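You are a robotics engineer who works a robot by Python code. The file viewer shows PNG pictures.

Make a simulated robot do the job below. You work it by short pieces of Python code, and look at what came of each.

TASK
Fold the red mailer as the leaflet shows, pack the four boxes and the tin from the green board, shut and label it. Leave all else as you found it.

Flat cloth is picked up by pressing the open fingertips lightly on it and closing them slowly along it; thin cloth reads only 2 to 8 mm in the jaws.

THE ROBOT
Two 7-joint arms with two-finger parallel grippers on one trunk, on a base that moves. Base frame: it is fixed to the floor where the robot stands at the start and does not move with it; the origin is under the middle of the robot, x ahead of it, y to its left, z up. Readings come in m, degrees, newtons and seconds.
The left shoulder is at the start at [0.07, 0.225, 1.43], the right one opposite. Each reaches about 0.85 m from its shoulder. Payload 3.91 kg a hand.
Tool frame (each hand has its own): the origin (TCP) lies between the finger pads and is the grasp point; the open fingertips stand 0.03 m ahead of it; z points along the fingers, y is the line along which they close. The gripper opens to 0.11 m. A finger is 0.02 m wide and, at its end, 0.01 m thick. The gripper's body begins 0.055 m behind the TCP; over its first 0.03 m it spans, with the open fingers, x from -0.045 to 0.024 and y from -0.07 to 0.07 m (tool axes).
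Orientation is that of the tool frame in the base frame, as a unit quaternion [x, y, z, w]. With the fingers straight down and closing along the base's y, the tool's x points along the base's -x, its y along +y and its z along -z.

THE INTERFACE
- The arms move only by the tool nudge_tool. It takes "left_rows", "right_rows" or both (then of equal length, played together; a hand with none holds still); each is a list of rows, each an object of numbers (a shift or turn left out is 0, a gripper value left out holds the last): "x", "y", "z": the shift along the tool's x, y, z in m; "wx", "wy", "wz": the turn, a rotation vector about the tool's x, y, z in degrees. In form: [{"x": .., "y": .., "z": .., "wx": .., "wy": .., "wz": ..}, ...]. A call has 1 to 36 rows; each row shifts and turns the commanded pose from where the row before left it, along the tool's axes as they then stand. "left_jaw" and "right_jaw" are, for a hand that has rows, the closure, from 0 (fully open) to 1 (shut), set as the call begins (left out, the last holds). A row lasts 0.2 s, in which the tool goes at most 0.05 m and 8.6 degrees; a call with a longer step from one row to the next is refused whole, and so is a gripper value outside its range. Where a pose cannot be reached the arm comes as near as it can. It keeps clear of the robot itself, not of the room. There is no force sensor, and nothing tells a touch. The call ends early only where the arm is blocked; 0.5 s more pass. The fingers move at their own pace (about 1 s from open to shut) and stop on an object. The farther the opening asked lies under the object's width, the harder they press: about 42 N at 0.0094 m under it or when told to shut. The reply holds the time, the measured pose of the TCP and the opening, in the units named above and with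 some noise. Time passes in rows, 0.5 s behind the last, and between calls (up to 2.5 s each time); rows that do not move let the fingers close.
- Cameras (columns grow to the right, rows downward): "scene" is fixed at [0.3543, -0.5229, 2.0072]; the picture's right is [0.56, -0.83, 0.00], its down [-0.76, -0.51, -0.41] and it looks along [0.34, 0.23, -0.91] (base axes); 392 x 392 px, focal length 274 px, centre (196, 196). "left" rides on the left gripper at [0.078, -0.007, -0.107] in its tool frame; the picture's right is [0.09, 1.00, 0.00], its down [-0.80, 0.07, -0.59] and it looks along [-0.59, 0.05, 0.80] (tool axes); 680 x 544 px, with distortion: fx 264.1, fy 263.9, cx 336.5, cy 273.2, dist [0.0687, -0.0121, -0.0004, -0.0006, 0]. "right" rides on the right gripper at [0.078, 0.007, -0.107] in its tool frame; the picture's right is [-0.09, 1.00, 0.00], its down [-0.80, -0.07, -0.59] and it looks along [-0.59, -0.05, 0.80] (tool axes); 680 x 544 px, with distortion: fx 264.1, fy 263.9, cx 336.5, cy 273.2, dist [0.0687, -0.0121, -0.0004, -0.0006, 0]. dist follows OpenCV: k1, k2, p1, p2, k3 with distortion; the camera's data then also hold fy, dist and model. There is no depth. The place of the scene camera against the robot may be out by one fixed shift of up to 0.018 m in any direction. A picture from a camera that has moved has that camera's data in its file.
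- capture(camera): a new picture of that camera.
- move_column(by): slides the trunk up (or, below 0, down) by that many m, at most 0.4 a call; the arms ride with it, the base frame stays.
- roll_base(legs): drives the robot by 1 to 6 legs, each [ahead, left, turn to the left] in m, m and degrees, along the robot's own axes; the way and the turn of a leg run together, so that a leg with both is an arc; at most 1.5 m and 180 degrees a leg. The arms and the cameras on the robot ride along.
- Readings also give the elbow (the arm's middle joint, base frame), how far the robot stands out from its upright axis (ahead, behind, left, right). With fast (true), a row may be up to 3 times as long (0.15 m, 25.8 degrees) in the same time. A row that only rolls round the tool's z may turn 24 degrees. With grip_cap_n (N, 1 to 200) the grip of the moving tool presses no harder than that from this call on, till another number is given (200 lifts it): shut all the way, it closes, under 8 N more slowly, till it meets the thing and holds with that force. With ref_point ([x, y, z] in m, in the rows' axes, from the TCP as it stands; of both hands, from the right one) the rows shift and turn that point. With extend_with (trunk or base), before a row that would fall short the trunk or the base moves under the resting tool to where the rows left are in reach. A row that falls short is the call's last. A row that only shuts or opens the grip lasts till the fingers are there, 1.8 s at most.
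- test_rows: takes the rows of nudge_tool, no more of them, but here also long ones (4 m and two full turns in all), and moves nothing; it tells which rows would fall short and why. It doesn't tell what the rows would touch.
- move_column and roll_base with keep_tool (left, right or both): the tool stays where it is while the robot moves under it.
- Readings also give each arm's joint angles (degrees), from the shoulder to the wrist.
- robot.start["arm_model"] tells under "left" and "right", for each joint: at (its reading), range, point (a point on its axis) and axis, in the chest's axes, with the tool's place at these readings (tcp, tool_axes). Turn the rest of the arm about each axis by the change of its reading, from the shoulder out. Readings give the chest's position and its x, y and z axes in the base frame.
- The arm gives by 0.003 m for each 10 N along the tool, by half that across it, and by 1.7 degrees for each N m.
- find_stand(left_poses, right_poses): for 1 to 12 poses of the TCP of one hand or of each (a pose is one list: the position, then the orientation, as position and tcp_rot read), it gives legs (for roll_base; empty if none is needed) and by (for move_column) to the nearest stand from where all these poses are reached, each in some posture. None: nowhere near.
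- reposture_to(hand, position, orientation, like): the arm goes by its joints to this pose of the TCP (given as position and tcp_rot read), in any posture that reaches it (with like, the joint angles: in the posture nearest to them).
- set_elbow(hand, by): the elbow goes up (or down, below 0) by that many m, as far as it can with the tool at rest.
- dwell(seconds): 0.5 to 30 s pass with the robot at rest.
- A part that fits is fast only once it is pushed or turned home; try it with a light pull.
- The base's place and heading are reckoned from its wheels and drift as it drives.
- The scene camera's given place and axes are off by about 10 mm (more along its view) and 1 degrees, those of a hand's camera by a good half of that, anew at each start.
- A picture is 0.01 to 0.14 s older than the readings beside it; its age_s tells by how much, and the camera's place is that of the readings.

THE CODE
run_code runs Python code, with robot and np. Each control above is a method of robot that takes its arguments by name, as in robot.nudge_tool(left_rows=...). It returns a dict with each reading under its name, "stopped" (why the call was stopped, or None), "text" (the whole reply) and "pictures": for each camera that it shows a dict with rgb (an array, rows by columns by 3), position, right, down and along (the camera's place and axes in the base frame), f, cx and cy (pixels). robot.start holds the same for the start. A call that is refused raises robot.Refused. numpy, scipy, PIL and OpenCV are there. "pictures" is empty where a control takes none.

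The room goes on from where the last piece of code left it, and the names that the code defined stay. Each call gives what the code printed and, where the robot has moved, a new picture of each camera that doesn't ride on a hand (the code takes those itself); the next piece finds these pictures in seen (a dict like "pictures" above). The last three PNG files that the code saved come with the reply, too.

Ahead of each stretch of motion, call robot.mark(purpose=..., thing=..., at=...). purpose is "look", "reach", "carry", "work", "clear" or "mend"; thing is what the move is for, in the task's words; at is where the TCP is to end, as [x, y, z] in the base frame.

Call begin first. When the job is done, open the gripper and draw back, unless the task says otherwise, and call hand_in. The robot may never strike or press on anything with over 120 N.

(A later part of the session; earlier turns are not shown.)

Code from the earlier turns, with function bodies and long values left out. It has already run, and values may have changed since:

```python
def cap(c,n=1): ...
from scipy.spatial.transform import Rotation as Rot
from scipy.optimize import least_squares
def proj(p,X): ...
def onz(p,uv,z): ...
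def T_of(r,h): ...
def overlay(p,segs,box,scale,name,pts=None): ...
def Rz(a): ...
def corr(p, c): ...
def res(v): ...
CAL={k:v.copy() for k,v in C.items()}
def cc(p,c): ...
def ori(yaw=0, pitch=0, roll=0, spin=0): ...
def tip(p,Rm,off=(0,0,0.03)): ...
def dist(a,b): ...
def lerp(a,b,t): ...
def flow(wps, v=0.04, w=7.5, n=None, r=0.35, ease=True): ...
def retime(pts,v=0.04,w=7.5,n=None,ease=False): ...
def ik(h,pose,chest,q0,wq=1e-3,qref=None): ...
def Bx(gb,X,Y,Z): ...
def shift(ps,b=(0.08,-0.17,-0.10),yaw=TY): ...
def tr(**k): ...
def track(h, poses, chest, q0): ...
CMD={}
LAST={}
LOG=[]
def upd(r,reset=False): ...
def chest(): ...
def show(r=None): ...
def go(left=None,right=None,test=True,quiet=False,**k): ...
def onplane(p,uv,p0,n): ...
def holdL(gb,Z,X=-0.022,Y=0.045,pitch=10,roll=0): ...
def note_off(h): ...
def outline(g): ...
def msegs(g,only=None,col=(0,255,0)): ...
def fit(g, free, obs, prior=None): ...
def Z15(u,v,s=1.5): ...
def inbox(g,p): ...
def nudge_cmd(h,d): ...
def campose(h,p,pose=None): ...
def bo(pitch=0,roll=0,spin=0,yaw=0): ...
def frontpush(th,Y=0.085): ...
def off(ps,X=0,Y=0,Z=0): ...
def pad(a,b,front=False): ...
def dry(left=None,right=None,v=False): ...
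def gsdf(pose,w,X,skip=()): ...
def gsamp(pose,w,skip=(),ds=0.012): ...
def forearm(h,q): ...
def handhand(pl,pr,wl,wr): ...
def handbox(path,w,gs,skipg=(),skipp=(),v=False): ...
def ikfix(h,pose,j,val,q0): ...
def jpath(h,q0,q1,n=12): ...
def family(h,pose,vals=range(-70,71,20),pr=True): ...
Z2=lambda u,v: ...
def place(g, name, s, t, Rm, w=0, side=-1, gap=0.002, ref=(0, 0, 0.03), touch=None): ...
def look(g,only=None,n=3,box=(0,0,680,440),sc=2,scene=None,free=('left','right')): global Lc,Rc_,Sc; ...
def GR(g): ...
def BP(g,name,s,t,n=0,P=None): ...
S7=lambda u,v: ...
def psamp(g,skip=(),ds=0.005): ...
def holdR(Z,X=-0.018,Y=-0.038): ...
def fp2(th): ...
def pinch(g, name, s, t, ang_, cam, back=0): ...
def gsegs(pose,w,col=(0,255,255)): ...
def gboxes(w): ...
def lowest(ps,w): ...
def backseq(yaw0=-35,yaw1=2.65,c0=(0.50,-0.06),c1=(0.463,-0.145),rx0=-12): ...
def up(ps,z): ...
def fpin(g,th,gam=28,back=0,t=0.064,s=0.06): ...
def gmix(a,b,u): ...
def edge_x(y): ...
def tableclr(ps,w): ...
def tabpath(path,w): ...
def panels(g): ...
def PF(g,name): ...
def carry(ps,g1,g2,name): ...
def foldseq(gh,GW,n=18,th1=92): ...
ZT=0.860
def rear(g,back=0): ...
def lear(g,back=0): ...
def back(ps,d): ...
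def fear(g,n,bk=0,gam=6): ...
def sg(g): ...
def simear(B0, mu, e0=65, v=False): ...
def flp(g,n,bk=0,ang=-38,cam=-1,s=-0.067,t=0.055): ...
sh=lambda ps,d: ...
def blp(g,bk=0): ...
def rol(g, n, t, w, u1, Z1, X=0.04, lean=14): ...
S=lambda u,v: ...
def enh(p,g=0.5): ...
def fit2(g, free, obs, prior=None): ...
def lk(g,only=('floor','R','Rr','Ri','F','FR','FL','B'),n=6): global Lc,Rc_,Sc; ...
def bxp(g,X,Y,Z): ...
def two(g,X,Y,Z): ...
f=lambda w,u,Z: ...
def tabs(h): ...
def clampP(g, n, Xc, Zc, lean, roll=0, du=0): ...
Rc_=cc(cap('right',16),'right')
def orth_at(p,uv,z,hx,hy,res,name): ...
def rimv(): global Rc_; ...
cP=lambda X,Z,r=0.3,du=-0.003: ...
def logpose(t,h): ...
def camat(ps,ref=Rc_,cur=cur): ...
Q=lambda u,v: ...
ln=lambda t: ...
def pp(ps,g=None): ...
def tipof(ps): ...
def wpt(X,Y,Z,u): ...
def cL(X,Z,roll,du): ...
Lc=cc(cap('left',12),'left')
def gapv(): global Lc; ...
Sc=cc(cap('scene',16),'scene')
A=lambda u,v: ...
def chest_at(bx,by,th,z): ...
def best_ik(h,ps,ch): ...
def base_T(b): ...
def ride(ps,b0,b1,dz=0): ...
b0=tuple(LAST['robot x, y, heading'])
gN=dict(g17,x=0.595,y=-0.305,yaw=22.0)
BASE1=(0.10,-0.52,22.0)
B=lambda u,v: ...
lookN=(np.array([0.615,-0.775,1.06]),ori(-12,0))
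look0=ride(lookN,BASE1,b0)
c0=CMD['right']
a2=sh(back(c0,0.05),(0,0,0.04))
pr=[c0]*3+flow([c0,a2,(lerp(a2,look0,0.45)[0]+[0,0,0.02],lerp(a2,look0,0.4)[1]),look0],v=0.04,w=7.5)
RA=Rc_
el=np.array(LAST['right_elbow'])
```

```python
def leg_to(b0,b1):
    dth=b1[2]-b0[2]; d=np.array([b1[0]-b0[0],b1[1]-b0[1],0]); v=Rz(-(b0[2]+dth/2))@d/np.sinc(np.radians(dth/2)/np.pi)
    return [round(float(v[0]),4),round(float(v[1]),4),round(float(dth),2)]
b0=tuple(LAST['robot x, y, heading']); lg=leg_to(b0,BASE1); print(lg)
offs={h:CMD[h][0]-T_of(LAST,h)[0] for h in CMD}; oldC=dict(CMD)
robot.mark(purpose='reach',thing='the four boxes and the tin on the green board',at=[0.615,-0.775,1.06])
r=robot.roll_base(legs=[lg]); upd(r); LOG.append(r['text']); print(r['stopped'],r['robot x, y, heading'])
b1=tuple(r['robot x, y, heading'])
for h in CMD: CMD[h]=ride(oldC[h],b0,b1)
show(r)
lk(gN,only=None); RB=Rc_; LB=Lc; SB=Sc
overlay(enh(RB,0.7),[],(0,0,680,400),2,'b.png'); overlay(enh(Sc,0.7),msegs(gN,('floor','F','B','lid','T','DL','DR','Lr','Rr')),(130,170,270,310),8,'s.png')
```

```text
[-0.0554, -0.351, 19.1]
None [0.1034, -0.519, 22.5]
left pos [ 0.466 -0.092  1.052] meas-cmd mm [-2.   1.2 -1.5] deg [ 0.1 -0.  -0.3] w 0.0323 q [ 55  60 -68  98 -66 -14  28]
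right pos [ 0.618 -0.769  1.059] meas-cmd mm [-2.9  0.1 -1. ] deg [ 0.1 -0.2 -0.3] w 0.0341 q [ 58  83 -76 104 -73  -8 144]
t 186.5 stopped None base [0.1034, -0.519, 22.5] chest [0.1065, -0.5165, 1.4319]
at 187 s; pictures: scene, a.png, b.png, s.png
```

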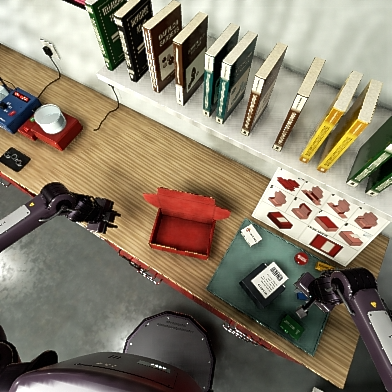

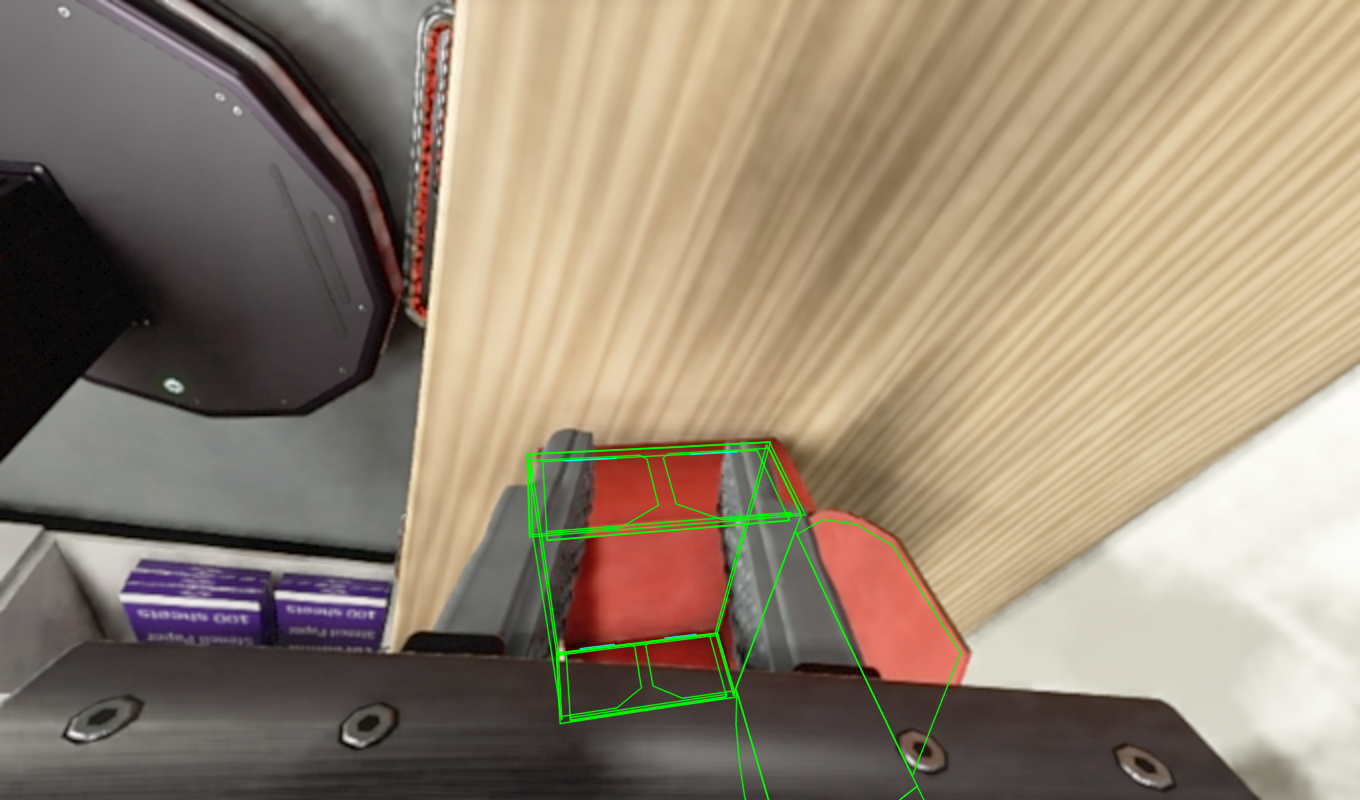

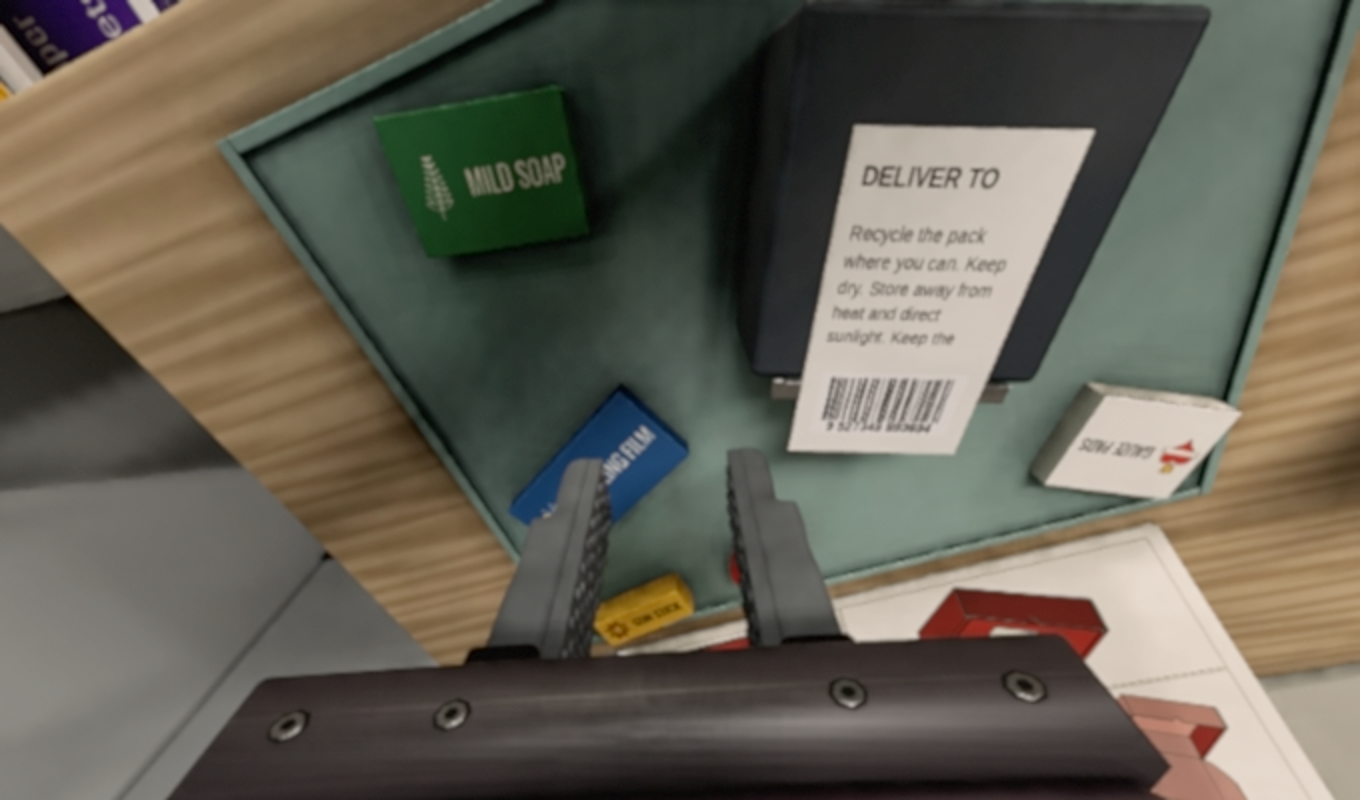

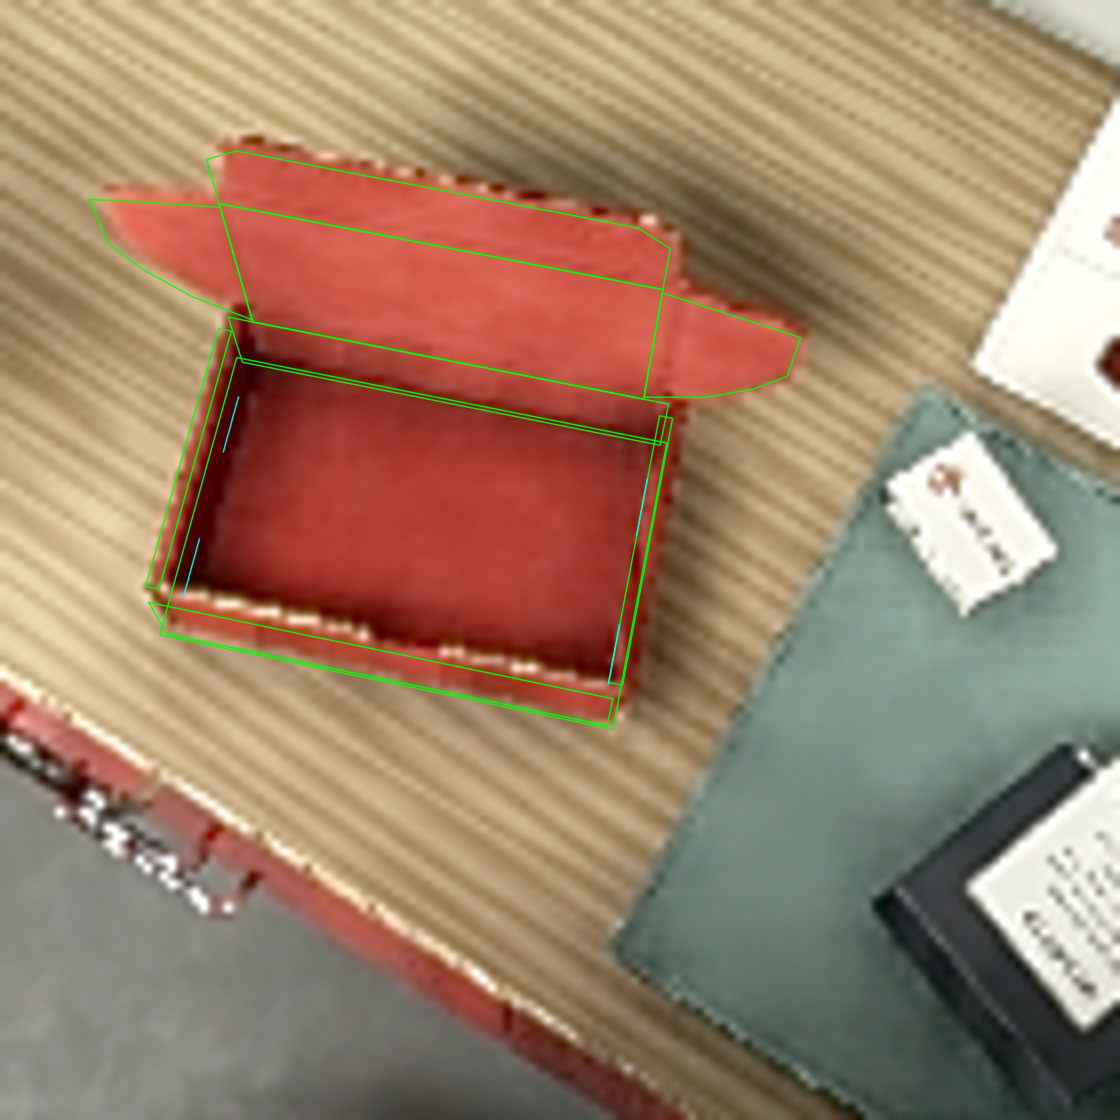

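```python
RB=cc(cap('right',10),'right')
overlay(enh(RB,0.6),[],(170,30,370,140),7,'a.png')
overlay(enh(RB,0.6),[],(240,180,400,335),8,'b.png')
overlay(enh(RB,0.9),[],(490,170,640,270),9,'s.png')
```

```text
at 187 s; pictures: a.png, b.png, s.png
```

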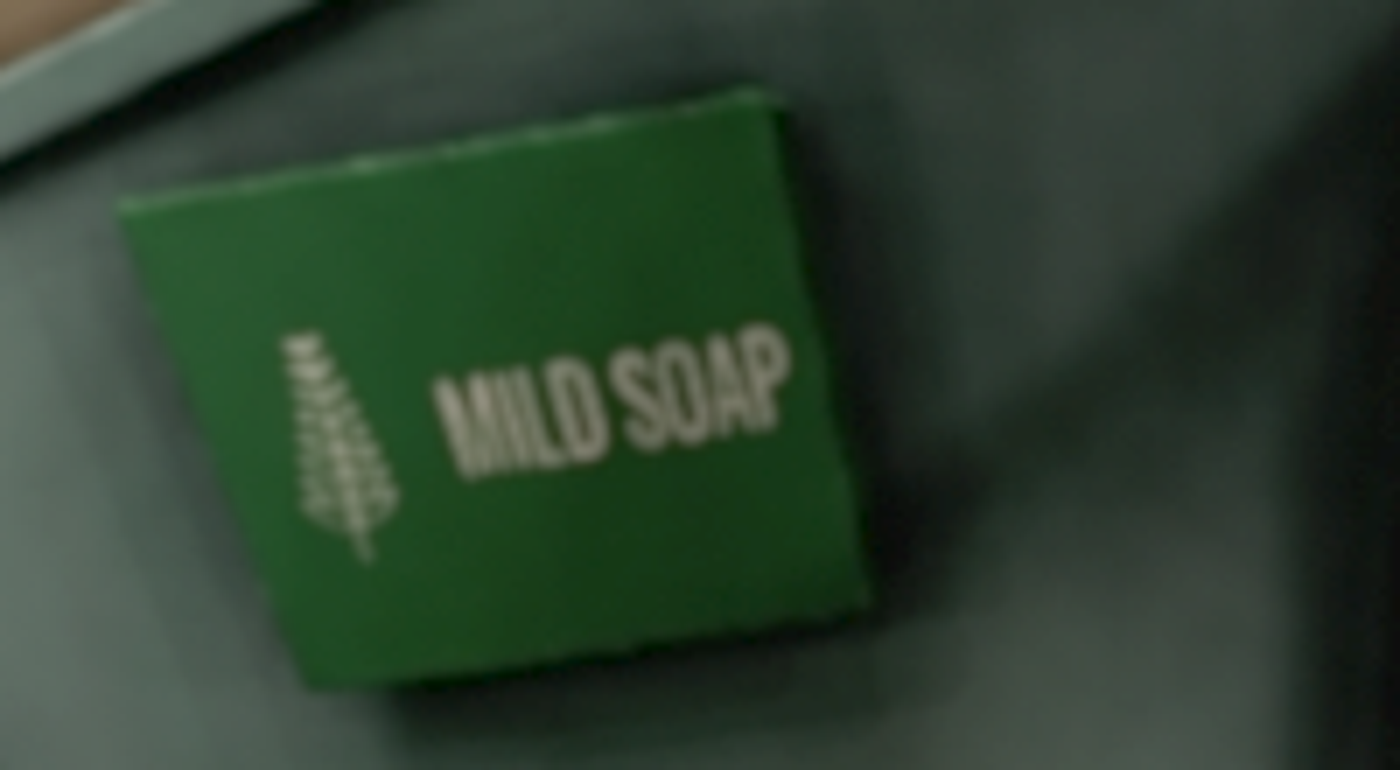

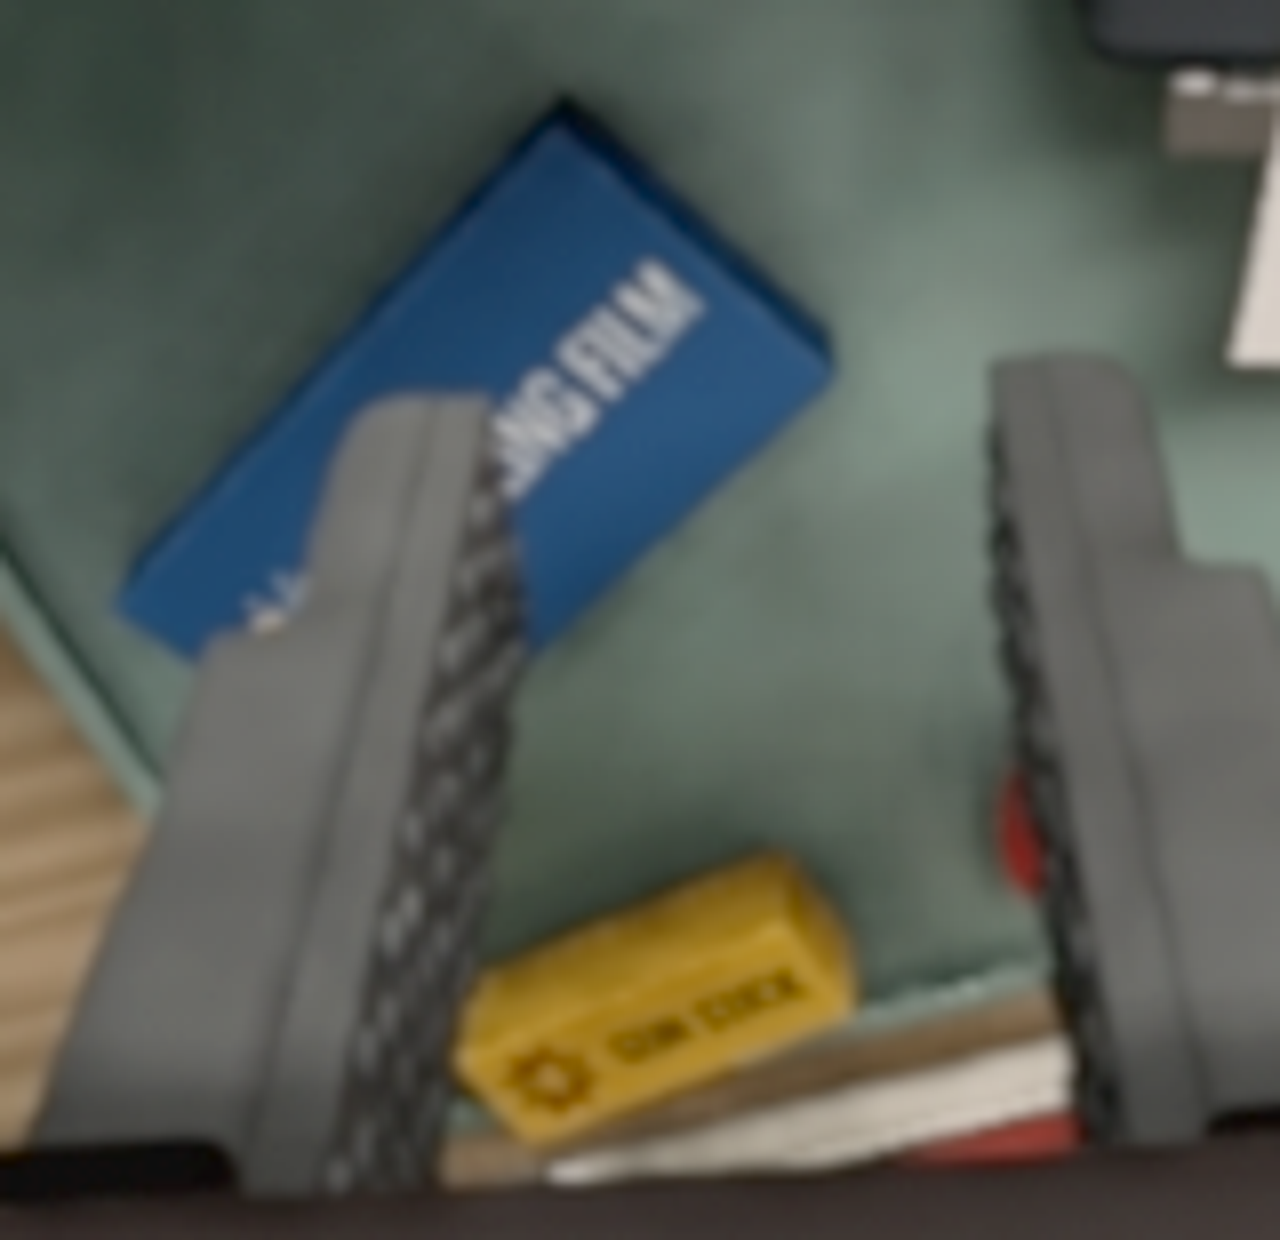

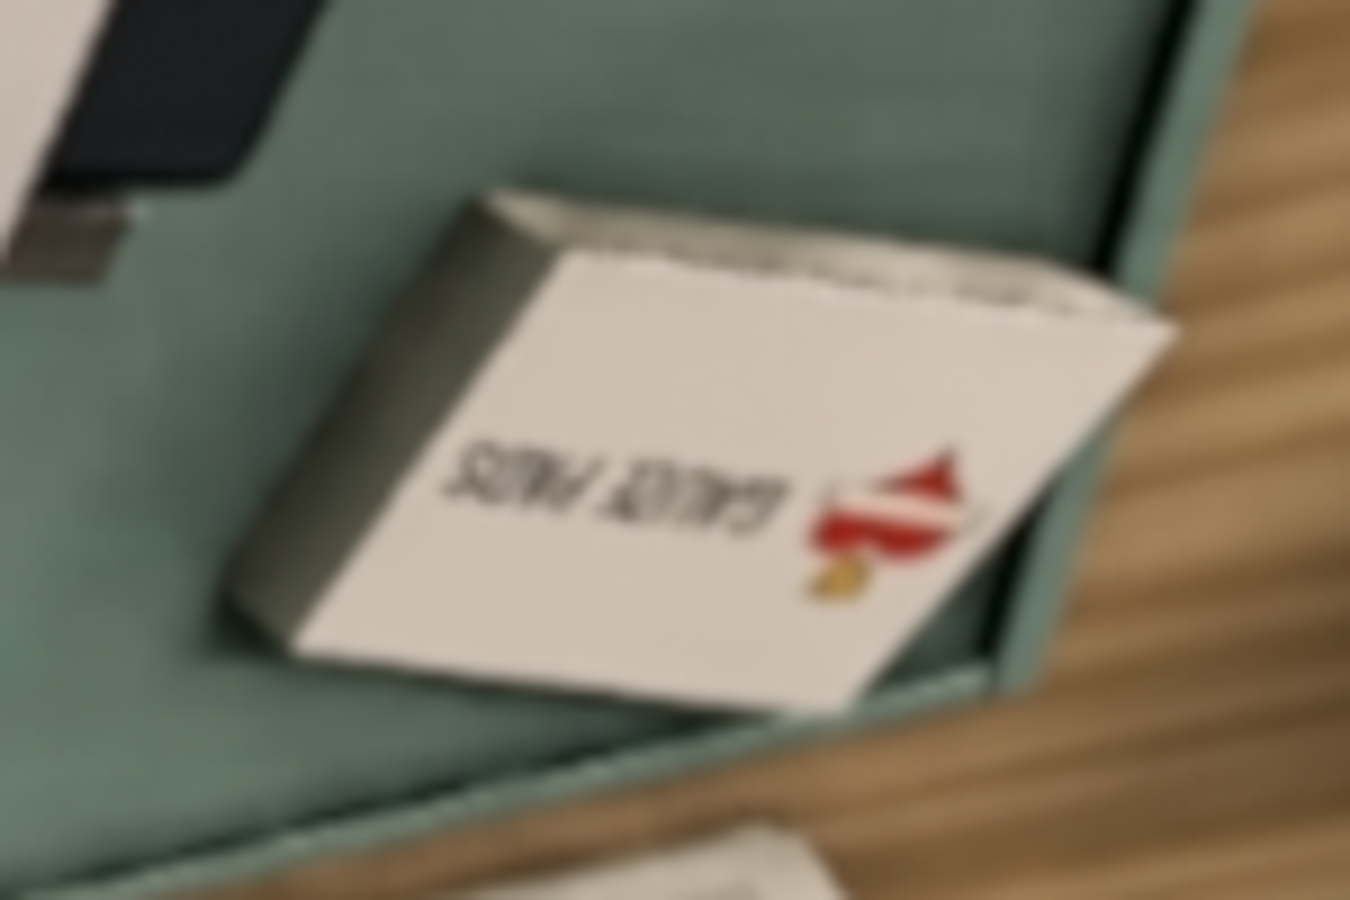

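```python
overlay(enh(RA,0.6),[],(135,260,265,340),10,'a.png')
overlay(enh(RA,0.9),[],(410,260,530,330),10,'b.png')
overlay(enh(RB,0.6),[],(350,0,620,240),5,'s.png')
```

```text
at 187 s; pictures: a.png, b.png, s.png
```

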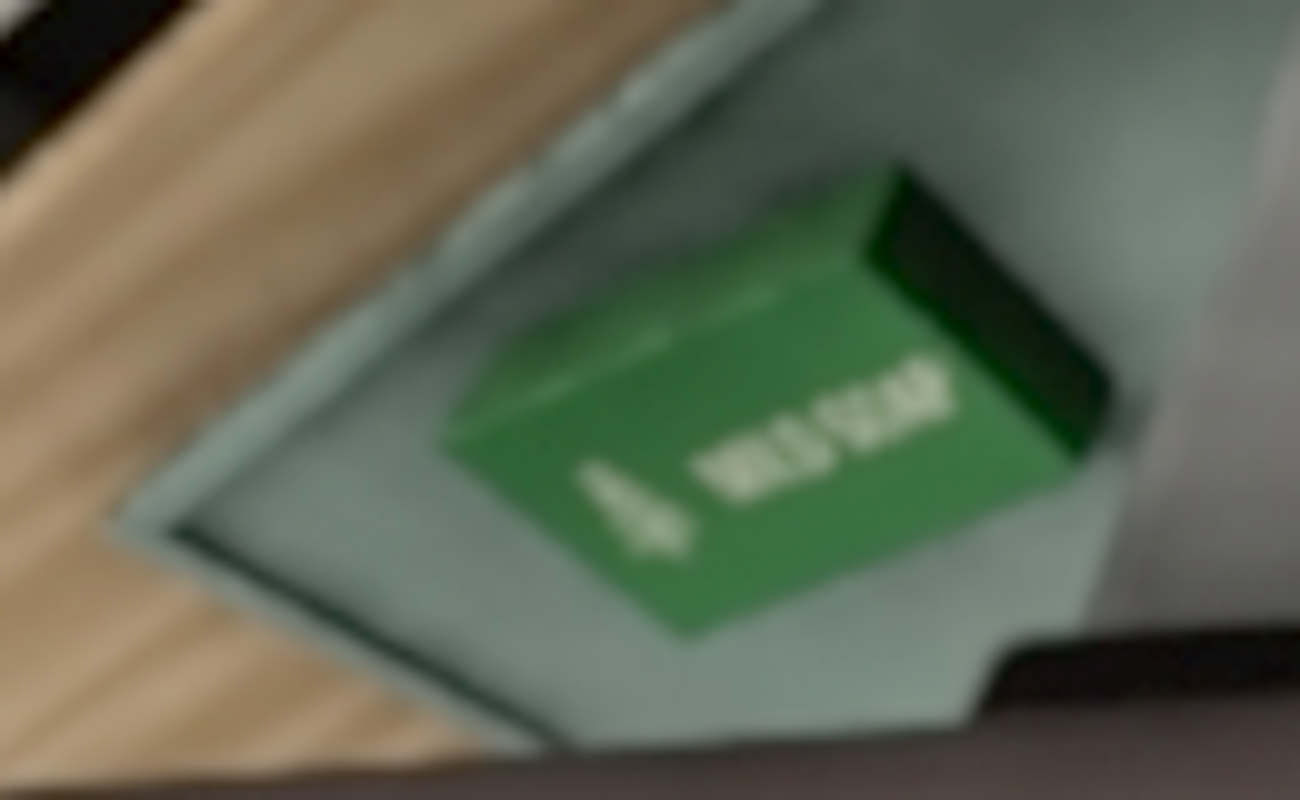

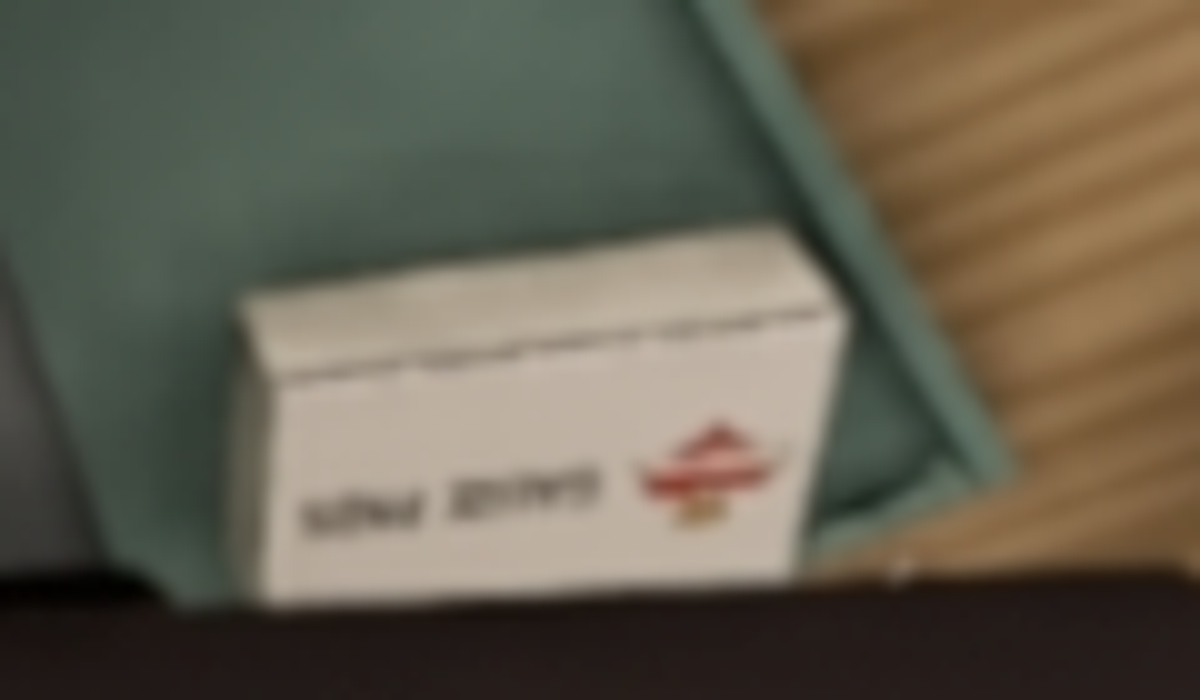

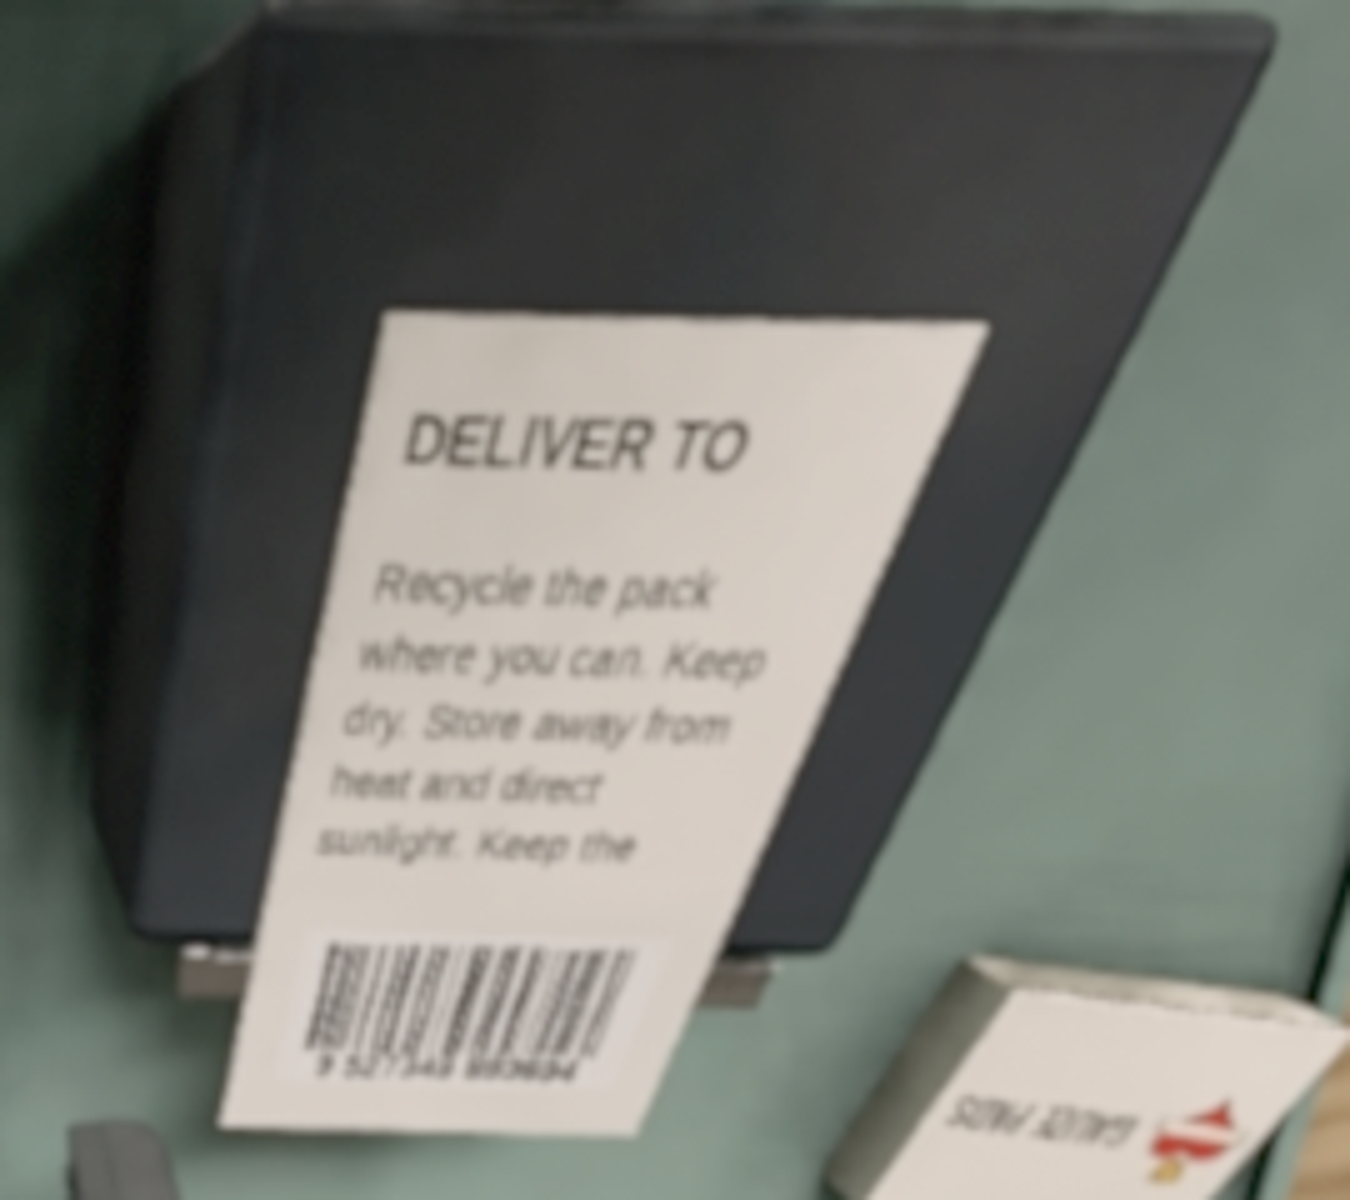

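```python
def C_(ox,oy,s): return lambda u,v:(ox+(u+0.5)/s-0.5,oy+(v+0.5)/s-0.5)
a_=C_(170,30,7); b_=C_(135,260,10); c_=C_(490,170,9); d_=C_(410,260,10); e_=C_(240,180,8); f_=C_(350,0,5); s_=C_(200,160,6); t_=C_(0,0,2)
IO=[('RB','green',-1,-1,1,a_(117,203)),('RB','green',-1,1,1,a_(765,85)),('RB','green',1,1,1,a_(872,608)),('RB','green',1,-1,1,a_(308,692)),
('RA','green',-1,-1,1,b_(440,440)),('RA','green',-1,1,1,b_(865,255)),('RA','green',1,1,1,b_(1080,465)),('RA','green',1,-1,1,b_(688,642)),('RA','green',-1,1,0,b_(900,163)),('RA','green',1,1,0,b_(1118,385)),('RA','green',-1,-1,0,b_(505,345)),
('RB','white',-1,-1,1,c_(565,248)),('RB','white',-1,1,1,c_(1183,322)),('RB','white',1,1,1,c_(850,712)),('RB','white',1,-1,1,c_(288,653)),('RB','white',-1,-1,0,c_(482,185)),('RB','white',-1,1,0,c_(1055,258)),('RB','white',1,-1,0,c_(222,590)),
('RA','white',-1,-1,1,d_(275,385)),('RA','white',-1,1,1,d_(850,310)),('RA','white',-1,-1,0,d_(240,295)),('RA','white',-1,1,0,d_(785,222)),
('RB','blue',-1,1,1,e_(557,128)),('RB','blue',1,1,1,e_(832,373)),('RB','blue',-1,-1,1,e_(113,610)),('RB','blue',-1,1,0,e_(565,92)),('RB','blue',1,1,0,e_(838,338)),('RB','blue',-1,-1,0,e_(135,560)),
('RB','yellow',-1,1,1,e_(780,920)),('RB','yellow',1,1,1,e_(857,1005)),('RB','yellow',1,-1,1,e_(530,1148)),('RB','yellow',-1,-1,1,e_(455,1060)),('RB','yellow',-1,1,0,e_(785,848)),('RB','yellow',1,1,0,e_(852,935)),('RB','yellow',-1,-1,0,e_(470,985)),
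('RB','label',-1,-1,1,f_(385,310)),('RB','label',-1,1,1,f_(990,322)),('RB','label',1,1,1,f_(637,1137)),('RB','label',1,-1,1,f_(218,1128)),('RA','label',-1,1,1,t_(709,569)),
('S','label',-1,1,1,s_(303,718)),('S','label',1,1,1,s_(440,611)),('S','label',1,-1,1,s_(536,712)),('S','label',-1,-1,1,s_(393,833)),
('S','white',1,1,1,s_(308,385)),('S','white',1,-1,1,s_(373,470)),('S','white',-1,1,1,s_(245,425)),
('S','blue',1,1,1,s_(592,742)),('S','blue',1,-1,1,s_(760,757)),('S','blue',-1,-1,1,s_(768,843)),
('S','green',1,1,1,s_(527,925)),('S','green',1,-1,1,s_(628,1015)),('S','green',-1,-1,1,s_(580,1080)),
('S','yellow',1,1,1,s_(708,610)),('S','yellow',1,-1,1,s_(818,640)),
('RA','tray',-1,1,1,t_(790,198)),('RA','tray',-1,-1,1,t_(294,628)),('RA','tray',1,1,1,t_(1023,618)),('RB','tray',-1,-1,1,t_(220,143)),('RB','tray',1,1,1,t_(1212,494)),
('S','tray',-1,1,1,s_(35,777)),('S','tray',1,1,1,s_(275,347)),('S','tray',1,-1,1,s_(866,668)),('S','tray',-1,-1,1,s_(682,1180)),
('RB','disp',-1,-1,1,f_(258,5)),('RB','disp',-1,1,1,f_(1283,22)),('RB','disp',1,1,1,f_(835,952)),('RB','disp',1,-1,1,f_(130,940)),('S','disp',-1,1,1,s_(248,724)),('S','disp',1,1,1,s_(385,617)),('S','disp',1,-1,1,s_(514,768)),('S','disp',-1,-1,1,s_(383,888))]
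IT0=dict(green=[0.535,-0.832,-4,0.028,0.037,0.89],white=[0.757,-0.541,-23,0.027,0.037,0.89],blue=[0.686,-0.845,29,0.026,0.056,0.88],yellow=[0.803,-0.853,12,0.013,0.036,0.89],label=[0.64,-0.69,-17,0.06,0.04,0.93],tray=[0.65,-0.71,2.6,0.17,0.22,0.872],disp=[0.6,-0.67,-17,0.056,0.058,0.93])
def icorner(v,su,sv,lv,zf): return np.array([v[0],v[1],0])+Rz(v[2])@np.array([su*v[3],sv*v[4],0])+[0,0,v[5] if lv else zf]
def movecam(p,d,c=(0.6,-0.7,0)):
    q=dict(p); M=Rz(d[2]); c=np.array(c); q['position']=c+M@(np.array(p['position'])-c)+[d[0],d[1],0]
    for k in('right','down','along'): q[k]=M@np.array(p[k])
    return q
VIEWS={'RA':RA,'RB':RB,'S':SB}
def itfit(IO,IT0,pr=True):
    nm=list(IT0); x0=np.r_[np.ravel([IT0[n] for n in nm]),0.864,np.zeros(3+6+6)]; k=6*len(nm)
    def un(x):
        it={n:x[6*i:6*i+6] for i,n in enumerate(nm)}; cams={v:(corr(p,x[k+4:k+10]) if v=='S' else corr(p,x[k+10:k+16])) for v,p in VIEWS.items()}
        cams['RA']=movecam(cams['RA'],x[k+1:k+4]); return it,cams
    def rs(x):
        it,cams=un(x); r=[(proj(cams[c],icorner(it[n],su,sv,lv,x[k]))[0]-uv)/(1.5 if n=='disp' else 0.6) for c,n,su,sv,lv,uv in IO]
        return np.r_[np.ravel(r),(x[k]-0.864)/0.002,x[k+1:k+3]/0.006,x[k+3]/0.5,x[k+4:k+7]/0.01,x[k+7:k+10]/0.008,x[k+10:k+13]/0.002,x[k+13:k+16]/0.004]
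    s=least_squares(rs,x0,loss='soft_l1',x_scale=np.r_[np.tile([.01,.01,1,.01,.01,.01],len(nm)),.01,.01,.01,1,np.full(12,.01)]); it,cams=un(s.x)
    if pr:
        for n,v in it.items(): print(n,'c',v[:2].round(4),'yaw',round(v[2],1),'size',(2*v[3:5]).round(4),'top',round(v[5],4),'h',round(v[5]-s.x[k],4))
        print('floor',s.x[k].round(4),'drift',s.x[k+1:k+4].round(4),'scene',s.x[k+4:k+10].round(4),'right',s.x[k+10:].round(4))
        e=s.fun[:2*len(IO)].reshape(-1,2); print('rms',np.sqrt((e**2).mean()).round(2),[(IO[i][:5],e[i].round(1)) for i in np.argsort(-np.abs(e).max(1))[:5]])
    return it,cams,s.x[k],s.x[k+1:]
IT,CAMS,ZF,XX=itfit(IO,IT0)
print('tin',onz(CAMS['S'],[s_(610,588),s_(569,590),s_(651,590)],0.885).round(4))
```

```text
green c [ 0.539 -0.828] yaw -7.9 size [0.048 0.075] top 0.8835 h 0.0196
white c [ 0.757 -0.534] yaw -23.9 size [0.056 0.075] top 0.8822 h 0.0183
blue c [ 0.693 -0.841] yaw 30.0 size [0.054 0.11 ] top 0.8777 h 0.0138
yellow c [ 0.807 -0.846] yaw 14.3 size [0.026 0.071] top 0.884 h 0.02
label c [ 0.627 -0.672] yaw -18.6 size [0.116 0.078] top 0.9384 h 0.0745
tray c [ 0.657 -0.705] yaw 3.4 size [0.342 0.44 ] top 0.8685 h 0.0046
disp c [ 0.598 -0.663] yaw -18.1 size [0.108 0.119] top 0.936 h 0.072
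floor 0.864 drift [0.    0.003 0.174] scene [ 0.    -0.001  0.003 -0.    -0.007 -0.007] right [-0.    -0.    -0.    -0.004 -0.007 -0.001]
rms 0.72 [(('RA', 'tray', 1, 1, 1), array([ 2.5, -1.6])), (('RB', 'white', -1, -1, 0), array([-2. ,  1.3])), (('RA', 'tray', -1, -1, 1), array([-1.9, -0.7])), (('RB', 'green', -1, 1, 1), array([-0.5,  1.7])), (('S', 'yellow', 1, -1, 1), array([-0.1,  1.7]))]
tin [[ 0.786 -0.748  0.885]
 [ 0.769 -0.726  0.885]
 [ 0.8   -0.771  0.885]]
at 187 s; pictures: none, as the robot has not moved
```

```python
CAL['right']=CAL['right']+XX[9:15]; CAL['scene']=CAL['scene']+XX[3:9]
IT['tin']=np.array([0.785,-0.748,22,0.026,0.026,0.882])
gP=dict(gN,x=gN['x']+0.001,y=gN['y']+0.003,yaw=22.2)
# name: (hand yaw on the tray rel. to item, lean, du along item u, place X, Y, hand yaw rel. to box)
LAY=dict(green=(0,20,0.0,0.0485,-0.0475,0),white=(0,22,0.008,0.0445,0.0475,0),yellow=(0,18,0.0,0.006,-0.053,0),tin=(0,12,0.0,-0.039,-0.059,0),blue=(90,0,0.0,-0.028,0.042,90))
def gpose(n,low=0.0045):
    v=IT[n]; dy,ln,du=LAY[n][:3]; c=np.array([v[0],v[1],ZF+low+0.0093*np.sin(np.radians(ln))])+Rz(v[2])@[du,0,0]
    return tip(c,ori(v[2]+dy,ln))
def ppose(n,g,low=0.0045,dX=0,dY=0):
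    _,ln,du,X,Y,dy=LAY[n]; c=bxp(g,X+du+dX,Y+dY,low-0.001+0.0093*np.sin(np.radians(ln)))
    return tip(c,ori(g['yaw']+dy,ln))
def atz(ps,z): return up(ps,z-tipof(ps)[2])
def gate(g,Rm,z=0.968,X=-0.015,Y=-0.17): return tip(np.r_[bxp(g,X,Y,0)[:2],z],Rm)
def carry_path(a,b,g,z=0.972,v=0.04,stop=0.0):
    A=atz(a,z); B=atz(b,0.955); G_=gate(g,lerp(a,b,0.85)[1],z)
    return flow([a,A,G_,B]+([up(b,stop)] if stop is not None else []),v=v,w=7.5,r=0.3)
def obst(ds=0.008):
    X=[]
    for n in ('disp','label'):
        v=IT[n]; 
        for su in np.linspace(-1,1,15):
            for sv in np.linspace(-1,1,15):
                X.append(icorner(v,su,sv,1,0))
                if n=='disp' and max(abs(su),abs(sv))==1: X+=[icorner(v,su,sv,1,0)-[0,0,d] for d in np.arange(0.01,0.07,0.01)]
    for y in np.arange(-0.925,-0.5,0.01):
        for t in np.arange(0,0.3,0.01): X.append([0.839-0.059*(y+0.503)+t*0.4,y,0.86+t*0.92])
    return np.array(X)
OBS=obst()
def clr(path,w): print('obst',min((round(gsdf(p,w,OBS)[0],3),i,gsdf(p,w,OBS)[1]) for i,p in enumerate(path)))
q=LAST['right_joint angles']; prev=CMD['right']
for n in ('green','white','yellow','tin','blue'):
    a=gpose(n); b=ppose(n,gP)
    p1=flow([prev,atz(a,0.94),a]) if n=='green' else carry_path(a,prev,gP)[::-1]+[a]
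    p2=carry_path(a,b,gP); w=2*IT[n][3 if n=='blue' else 4]
    Q=track('right',p1+p2,chest(),q); q=Q[-1,:7]; prev=b
    print(n,len(p1),len(p2),'grasp q',Q[len(p1)-1].round(0),'place q',Q[-1].round(0),'\n   min',Q.min(0).round(0),'max',Q.max(0).round(0))
    clr(p1+p2,w+0.02); handbox(p1[8:]+p2,w+0.006,gP,skipp=('floor',))
```

```text
green 7 18 grasp q [  35.   86. -101.  107.   -8.  -31.  122.    0.] place q [ 57.   8. -90.  50. -45. -33. 118.   0.] 
   min [  35.    8. -101.   50.  -68.  -41.  118.    0.] max [ 61.  98. -78. 123.  -8. -11. 143.   0.]
obst (np.float64(0.03), 11, 'tip')
box (0.009, 17, 'car', 'Rr') table (0.032, 17, 'fin')
white 15 16 grasp q [ 55.  25. -80.  48. -51. -38. 147.   0.] place q [ 56. -12. -90.  28. -41. -32. 115.   0.] 
   min [ 55. -12. -90.  28. -69. -44. 115.   0.] max [ 61.  38. -74.  90. -41. -32. 157.   0.]
obst (np.float64(0.049), 14, 'tip')
box (0.009, 22, 'car', 'Lr') table (0.031, 22, 'fin')
yellow 22 19 grasp q [ 52.  54. -88.  40. -36.   8.  88.   0.] place q [ 56.  13. -91.  61. -48. -36. 125.   0.] 
   min [ 52. -12. -91.  28. -64. -42.  88.   0.] max [ 62.  70. -83.  96. -36.   8. 135.   0.]
obst (np.float64(0.035), 12, 'tip')
box (0.006, 31, 'fin', 'Rr') table (0.032, 32, 'fin')
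tin 17 16 grasp q [ 55.  49. -86.  47. -46.  -0.  87.   0.] place q [ 55.  16. -90.  67. -56. -35. 131.   0.] 
   min [ 55.  13. -91.  47. -71. -39.  87.   0.] max [ 62.  61. -82.  91. -46.  -0. 141.   0.]
obst (np.float64(0.043), 9, 'tip')
box (0.01, 23, 'fin', 'Rr') table (0.033, 24, 'fin')
blue 20 20 grasp q [  60.   61. -102.   59.  -49.    6.   -6.    0.] place q [ 58. -23. -82.   6. -61. -22.  21.   0.] 
   min [  55.  -23. -102.    6.  -74.  -36.   -6.    0.] max [ 72.  72. -82.  91. -49.   6. 138.   0.]
obst (np.float64(0.031), 11, 'tip')
box (0.004, 30, 'fin', 'F') table (0.033, 31, 'fin')
at 187 s; pictures: none, as the robot has not moved
```

```python
LAY['blue']=(90,18,0.0,-0.028,0.042,90); LAY['white']=(0,24,0.008,0.0445,0.0475,0)
for dz in (-0.06,-0.10,-0.14):
    print('trunk',dz)
    ch=(chest()[0]+[0,0,dz],chest()[1]); q=LAST['right_joint angles']; prev=CMD['right']
    for n in ('green','white','yellow','tin','blue'):
        a=gpose(n); b=ppose(n,gP)
        p1=flow([prev,atz(a,0.94),a]) if n=='green' else carry_path(a,prev,gP)[::-1]+[a]
        p2=carry_path(a,b,gP)
        Q=track('right',p1+p2,ch,q); q=Q[-1,:7]; prev=b
        print(' ',n,'place',Q[-1].round(0),'min',Q.min(0).round(0)[:7],'max',Q.max(0).round(0))
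```

```text
trunk -0.06
  green place [ 62.  12. -88.  61. -55. -35. 127.   0.] min [  42.   12. -101.   61.  -78.  -38.  123.] max [ 67. 107. -73. 131. -16.  -7. 150.   0.]
  white place [ 62.  -4. -91.  47. -51. -38. 128.   0.] min [ 60.  -4. -91.  47. -79. -44. 127.] max [ 67.  40. -76.  97. -51. -35. 166.   0.]
  yellow place [ 60.  17. -88.  71. -59. -38. 133.   0.] min [ 54.  -4. -91.  47. -75. -43.  88.] max [ 67.  75. -77. 103. -44.   2. 143.   0.]
  tin place [ 59.  19. -86.  76. -67. -36. 139.   0.] min [ 57.  17. -88.  59. -81. -38.  89.] max [ 66.  65. -75.  97. -54.  -5. 148.   0.]
  blue place [ 63.   8. -89.  57. -59.  -8.  42.   0.] min [ 59.   8. -92.  42. -81. -36. -25.] max [ 69.  75. -77.  99. -59.  26. 146.   0.]
trunk -0.1
  green place [ 63.  14. -83.  66. -62. -37. 130.   0.] min [ 16.  14. -83.  66. -84. -38. 129.] max [ 69. 115. -37. 136. -18.  -4. 155.   1.]
  white place [ 67.  -2. -92.  53. -58. -36. 136.   0.] min [ 63.  -2. -92.  53. -84. -39. 130.] max [ 73.  41. -74. 100. -58. -36. 172.   0.]
  yellow place [ 65.  18. -88.  76. -66. -36. 140.   0.] min [ 59.  -2. -92.  53. -80. -38.  90.] max [ 72.  77. -77. 106. -48.   1. 149.   0.]
  tin place [ 66.  20. -89.  82. -71. -32. 147.   0.] min [ 61.  18. -89.  65. -84. -36.  91.] max [ 73.  67. -76. 100. -58.  -6. 154.   0.]
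  blue place [ 68.  10. -90.  64. -62.  -6.  49.   0.] min [ 66.  10. -92.  51. -83. -32. -22.] max [ 76.  78. -80. 102. -62.  24. 153.   0.]
trunk -0.14
  green place [ 73.  15. -92.  72. -66. -29. 141.   0.] min [  2.  15. -93.  72. -84. -29. 128.] max [ 80. 117.  -3. 139. -30.   4. 161.   0.]
  white place [ 75.  -2. -97.  59. -63. -30. 146.   0.] min [ 68.  -2. -97.  59. -84. -39. 141.] max [ 84.  41. -79. 104. -63. -27. 172.   8.]
  yellow place [ 75.  19. -95.  81. -69. -29. 149.   0.] min [ 71.  -2. -97.  59. -81. -30.  93.] max [ 82.  78. -86. 109. -51.   2. 156.   0.]
  tin place [ 75.  21. -95.  87. -73. -25. 154.   0.] min [ 73.  19. -95.  71. -84. -29.  96.] max [ 83.  68. -86. 103. -60.  -3. 159.   0.]
  blue place [  78.   12. -100.   72.  -59.    2.   60.    0.] min [  75.   12. -106.   59.  -84.  -25.  -19.] max [ 95.  79. -88. 105. -59.  27. 159.   0.]
at 187 s; pictures: none, as the robot has not moved
```

```python
def mk(p,t,ps): robot.mark(purpose=p,thing=t,at=[round(float(v),3) for v in ps[0]])
def column(by):
    z0=LAST['chest position'][2]; r=robot.move_column(by=by); upd(r); LOG.append(r['text'])
    for h in CMD: CMD[h]=up(CMD[h],by)
    show(r)
def isegs(v,zf=None,col=(0,255,0)):
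    zf=ZF if zf is None else zf; c=[(-1,-1),(1,-1),(1,1),(-1,1)]; S=[]
    for i in range(4):
        for lv in (0,1): S.append((icorner(v,*c[i],lv,zf),icorner(v,*c[(i+1)%4],lv,zf),col))
        S.append((icorner(v,*c[i],0,zf),icorner(v,*c[i],1,zf),col))
    return S
def rv(segs=(),name='b.png',box=(0,0,680,400),sc=2,gam=0.65):
    global Rc_
    Rc_=cc(cap('right',5),'right'); overlay(enh(Rc_,gam),list(segs),box,sc,name); return Rc_
a=gpose('green'); mk('reach','green box',a)
column(-0.06)
p=flow([CMD['right'],atz(a,0.925),a],v=0.035)
r=go(None,p,right_jaw=1-0.098/0.11,grip_cap_n=15)
RC=rv(sum([isegs(IT[n]) for n in ('green','blue','yellow')],[]))
```

```text
left pos [ 0.467 -0.095  0.993] meas-cmd mm [-0.3 -1.8 -0.3] deg [ 0.2 -0.1 -0.3] w 0.0323 q [ 55  60 -68  98 -66 -14  28]
right pos [ 0.617 -0.773  0.999] meas-cmd mm [-3.2 -3.9 -0.8] deg [ 0.2 -0.3 -0.3] w 0.0341 q [ 60  83 -78 104 -73  -8 144]
t 187.8 stopped None base [0.1035, -0.5192, 22.5] chest [0.1074, -0.5211, 1.3705]
EXTRA ["right joints allow a turn about the tool's z of: [50.0, -290.0]"]
left pos [ 0.467 -0.096  0.991] meas-cmd mm [-0.7 -2.2 -1.8] deg [ 0.2  0.  -0.3] w 0.0323 q [ 55  60 -68  98 -66 -14  28]
right pos [ 0.528 -0.827  0.901] meas-cmd mm [-0.4 -1.   0.8] deg [-0.1 -0.3 -0.2] w 0.0983 q [ 39  96 -99 118 -14 -32 123]
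t 189.7 stopped None base [0.1035, -0.5192, 22.5] chest [0.1073, -0.5203, 1.3713]
at 190 s; pictures: scene, b.png
```

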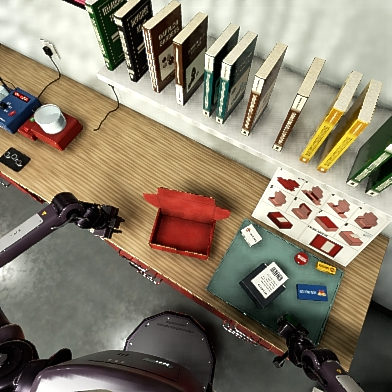

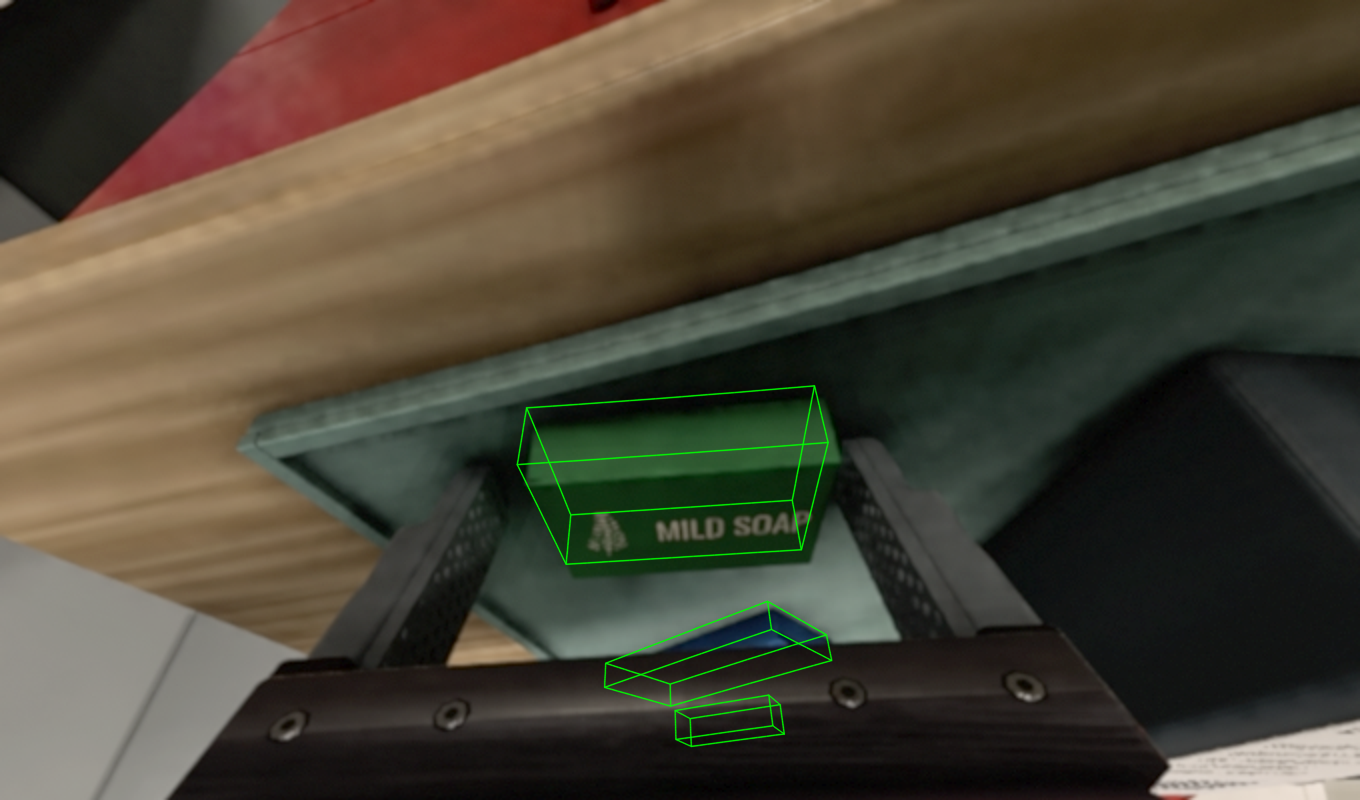

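```python
overlay(enh(RC,0.5),[],(220,170,460,345),5.5,'a.png')
overlay(enh(RC,0.6),[],(100,170,260,290),8,'b.png')
m=T_of(LAST,'right'); print(m[0]+m[1]@[0.0093,0.05,0.03],m[0]+m[1]@[0.0093,-0.05,0.03])
```

```text
[ 0.537 -0.778  0.869] [ 0.523 -0.877  0.869]
at 190 s; pictures: a.png, b.png
```

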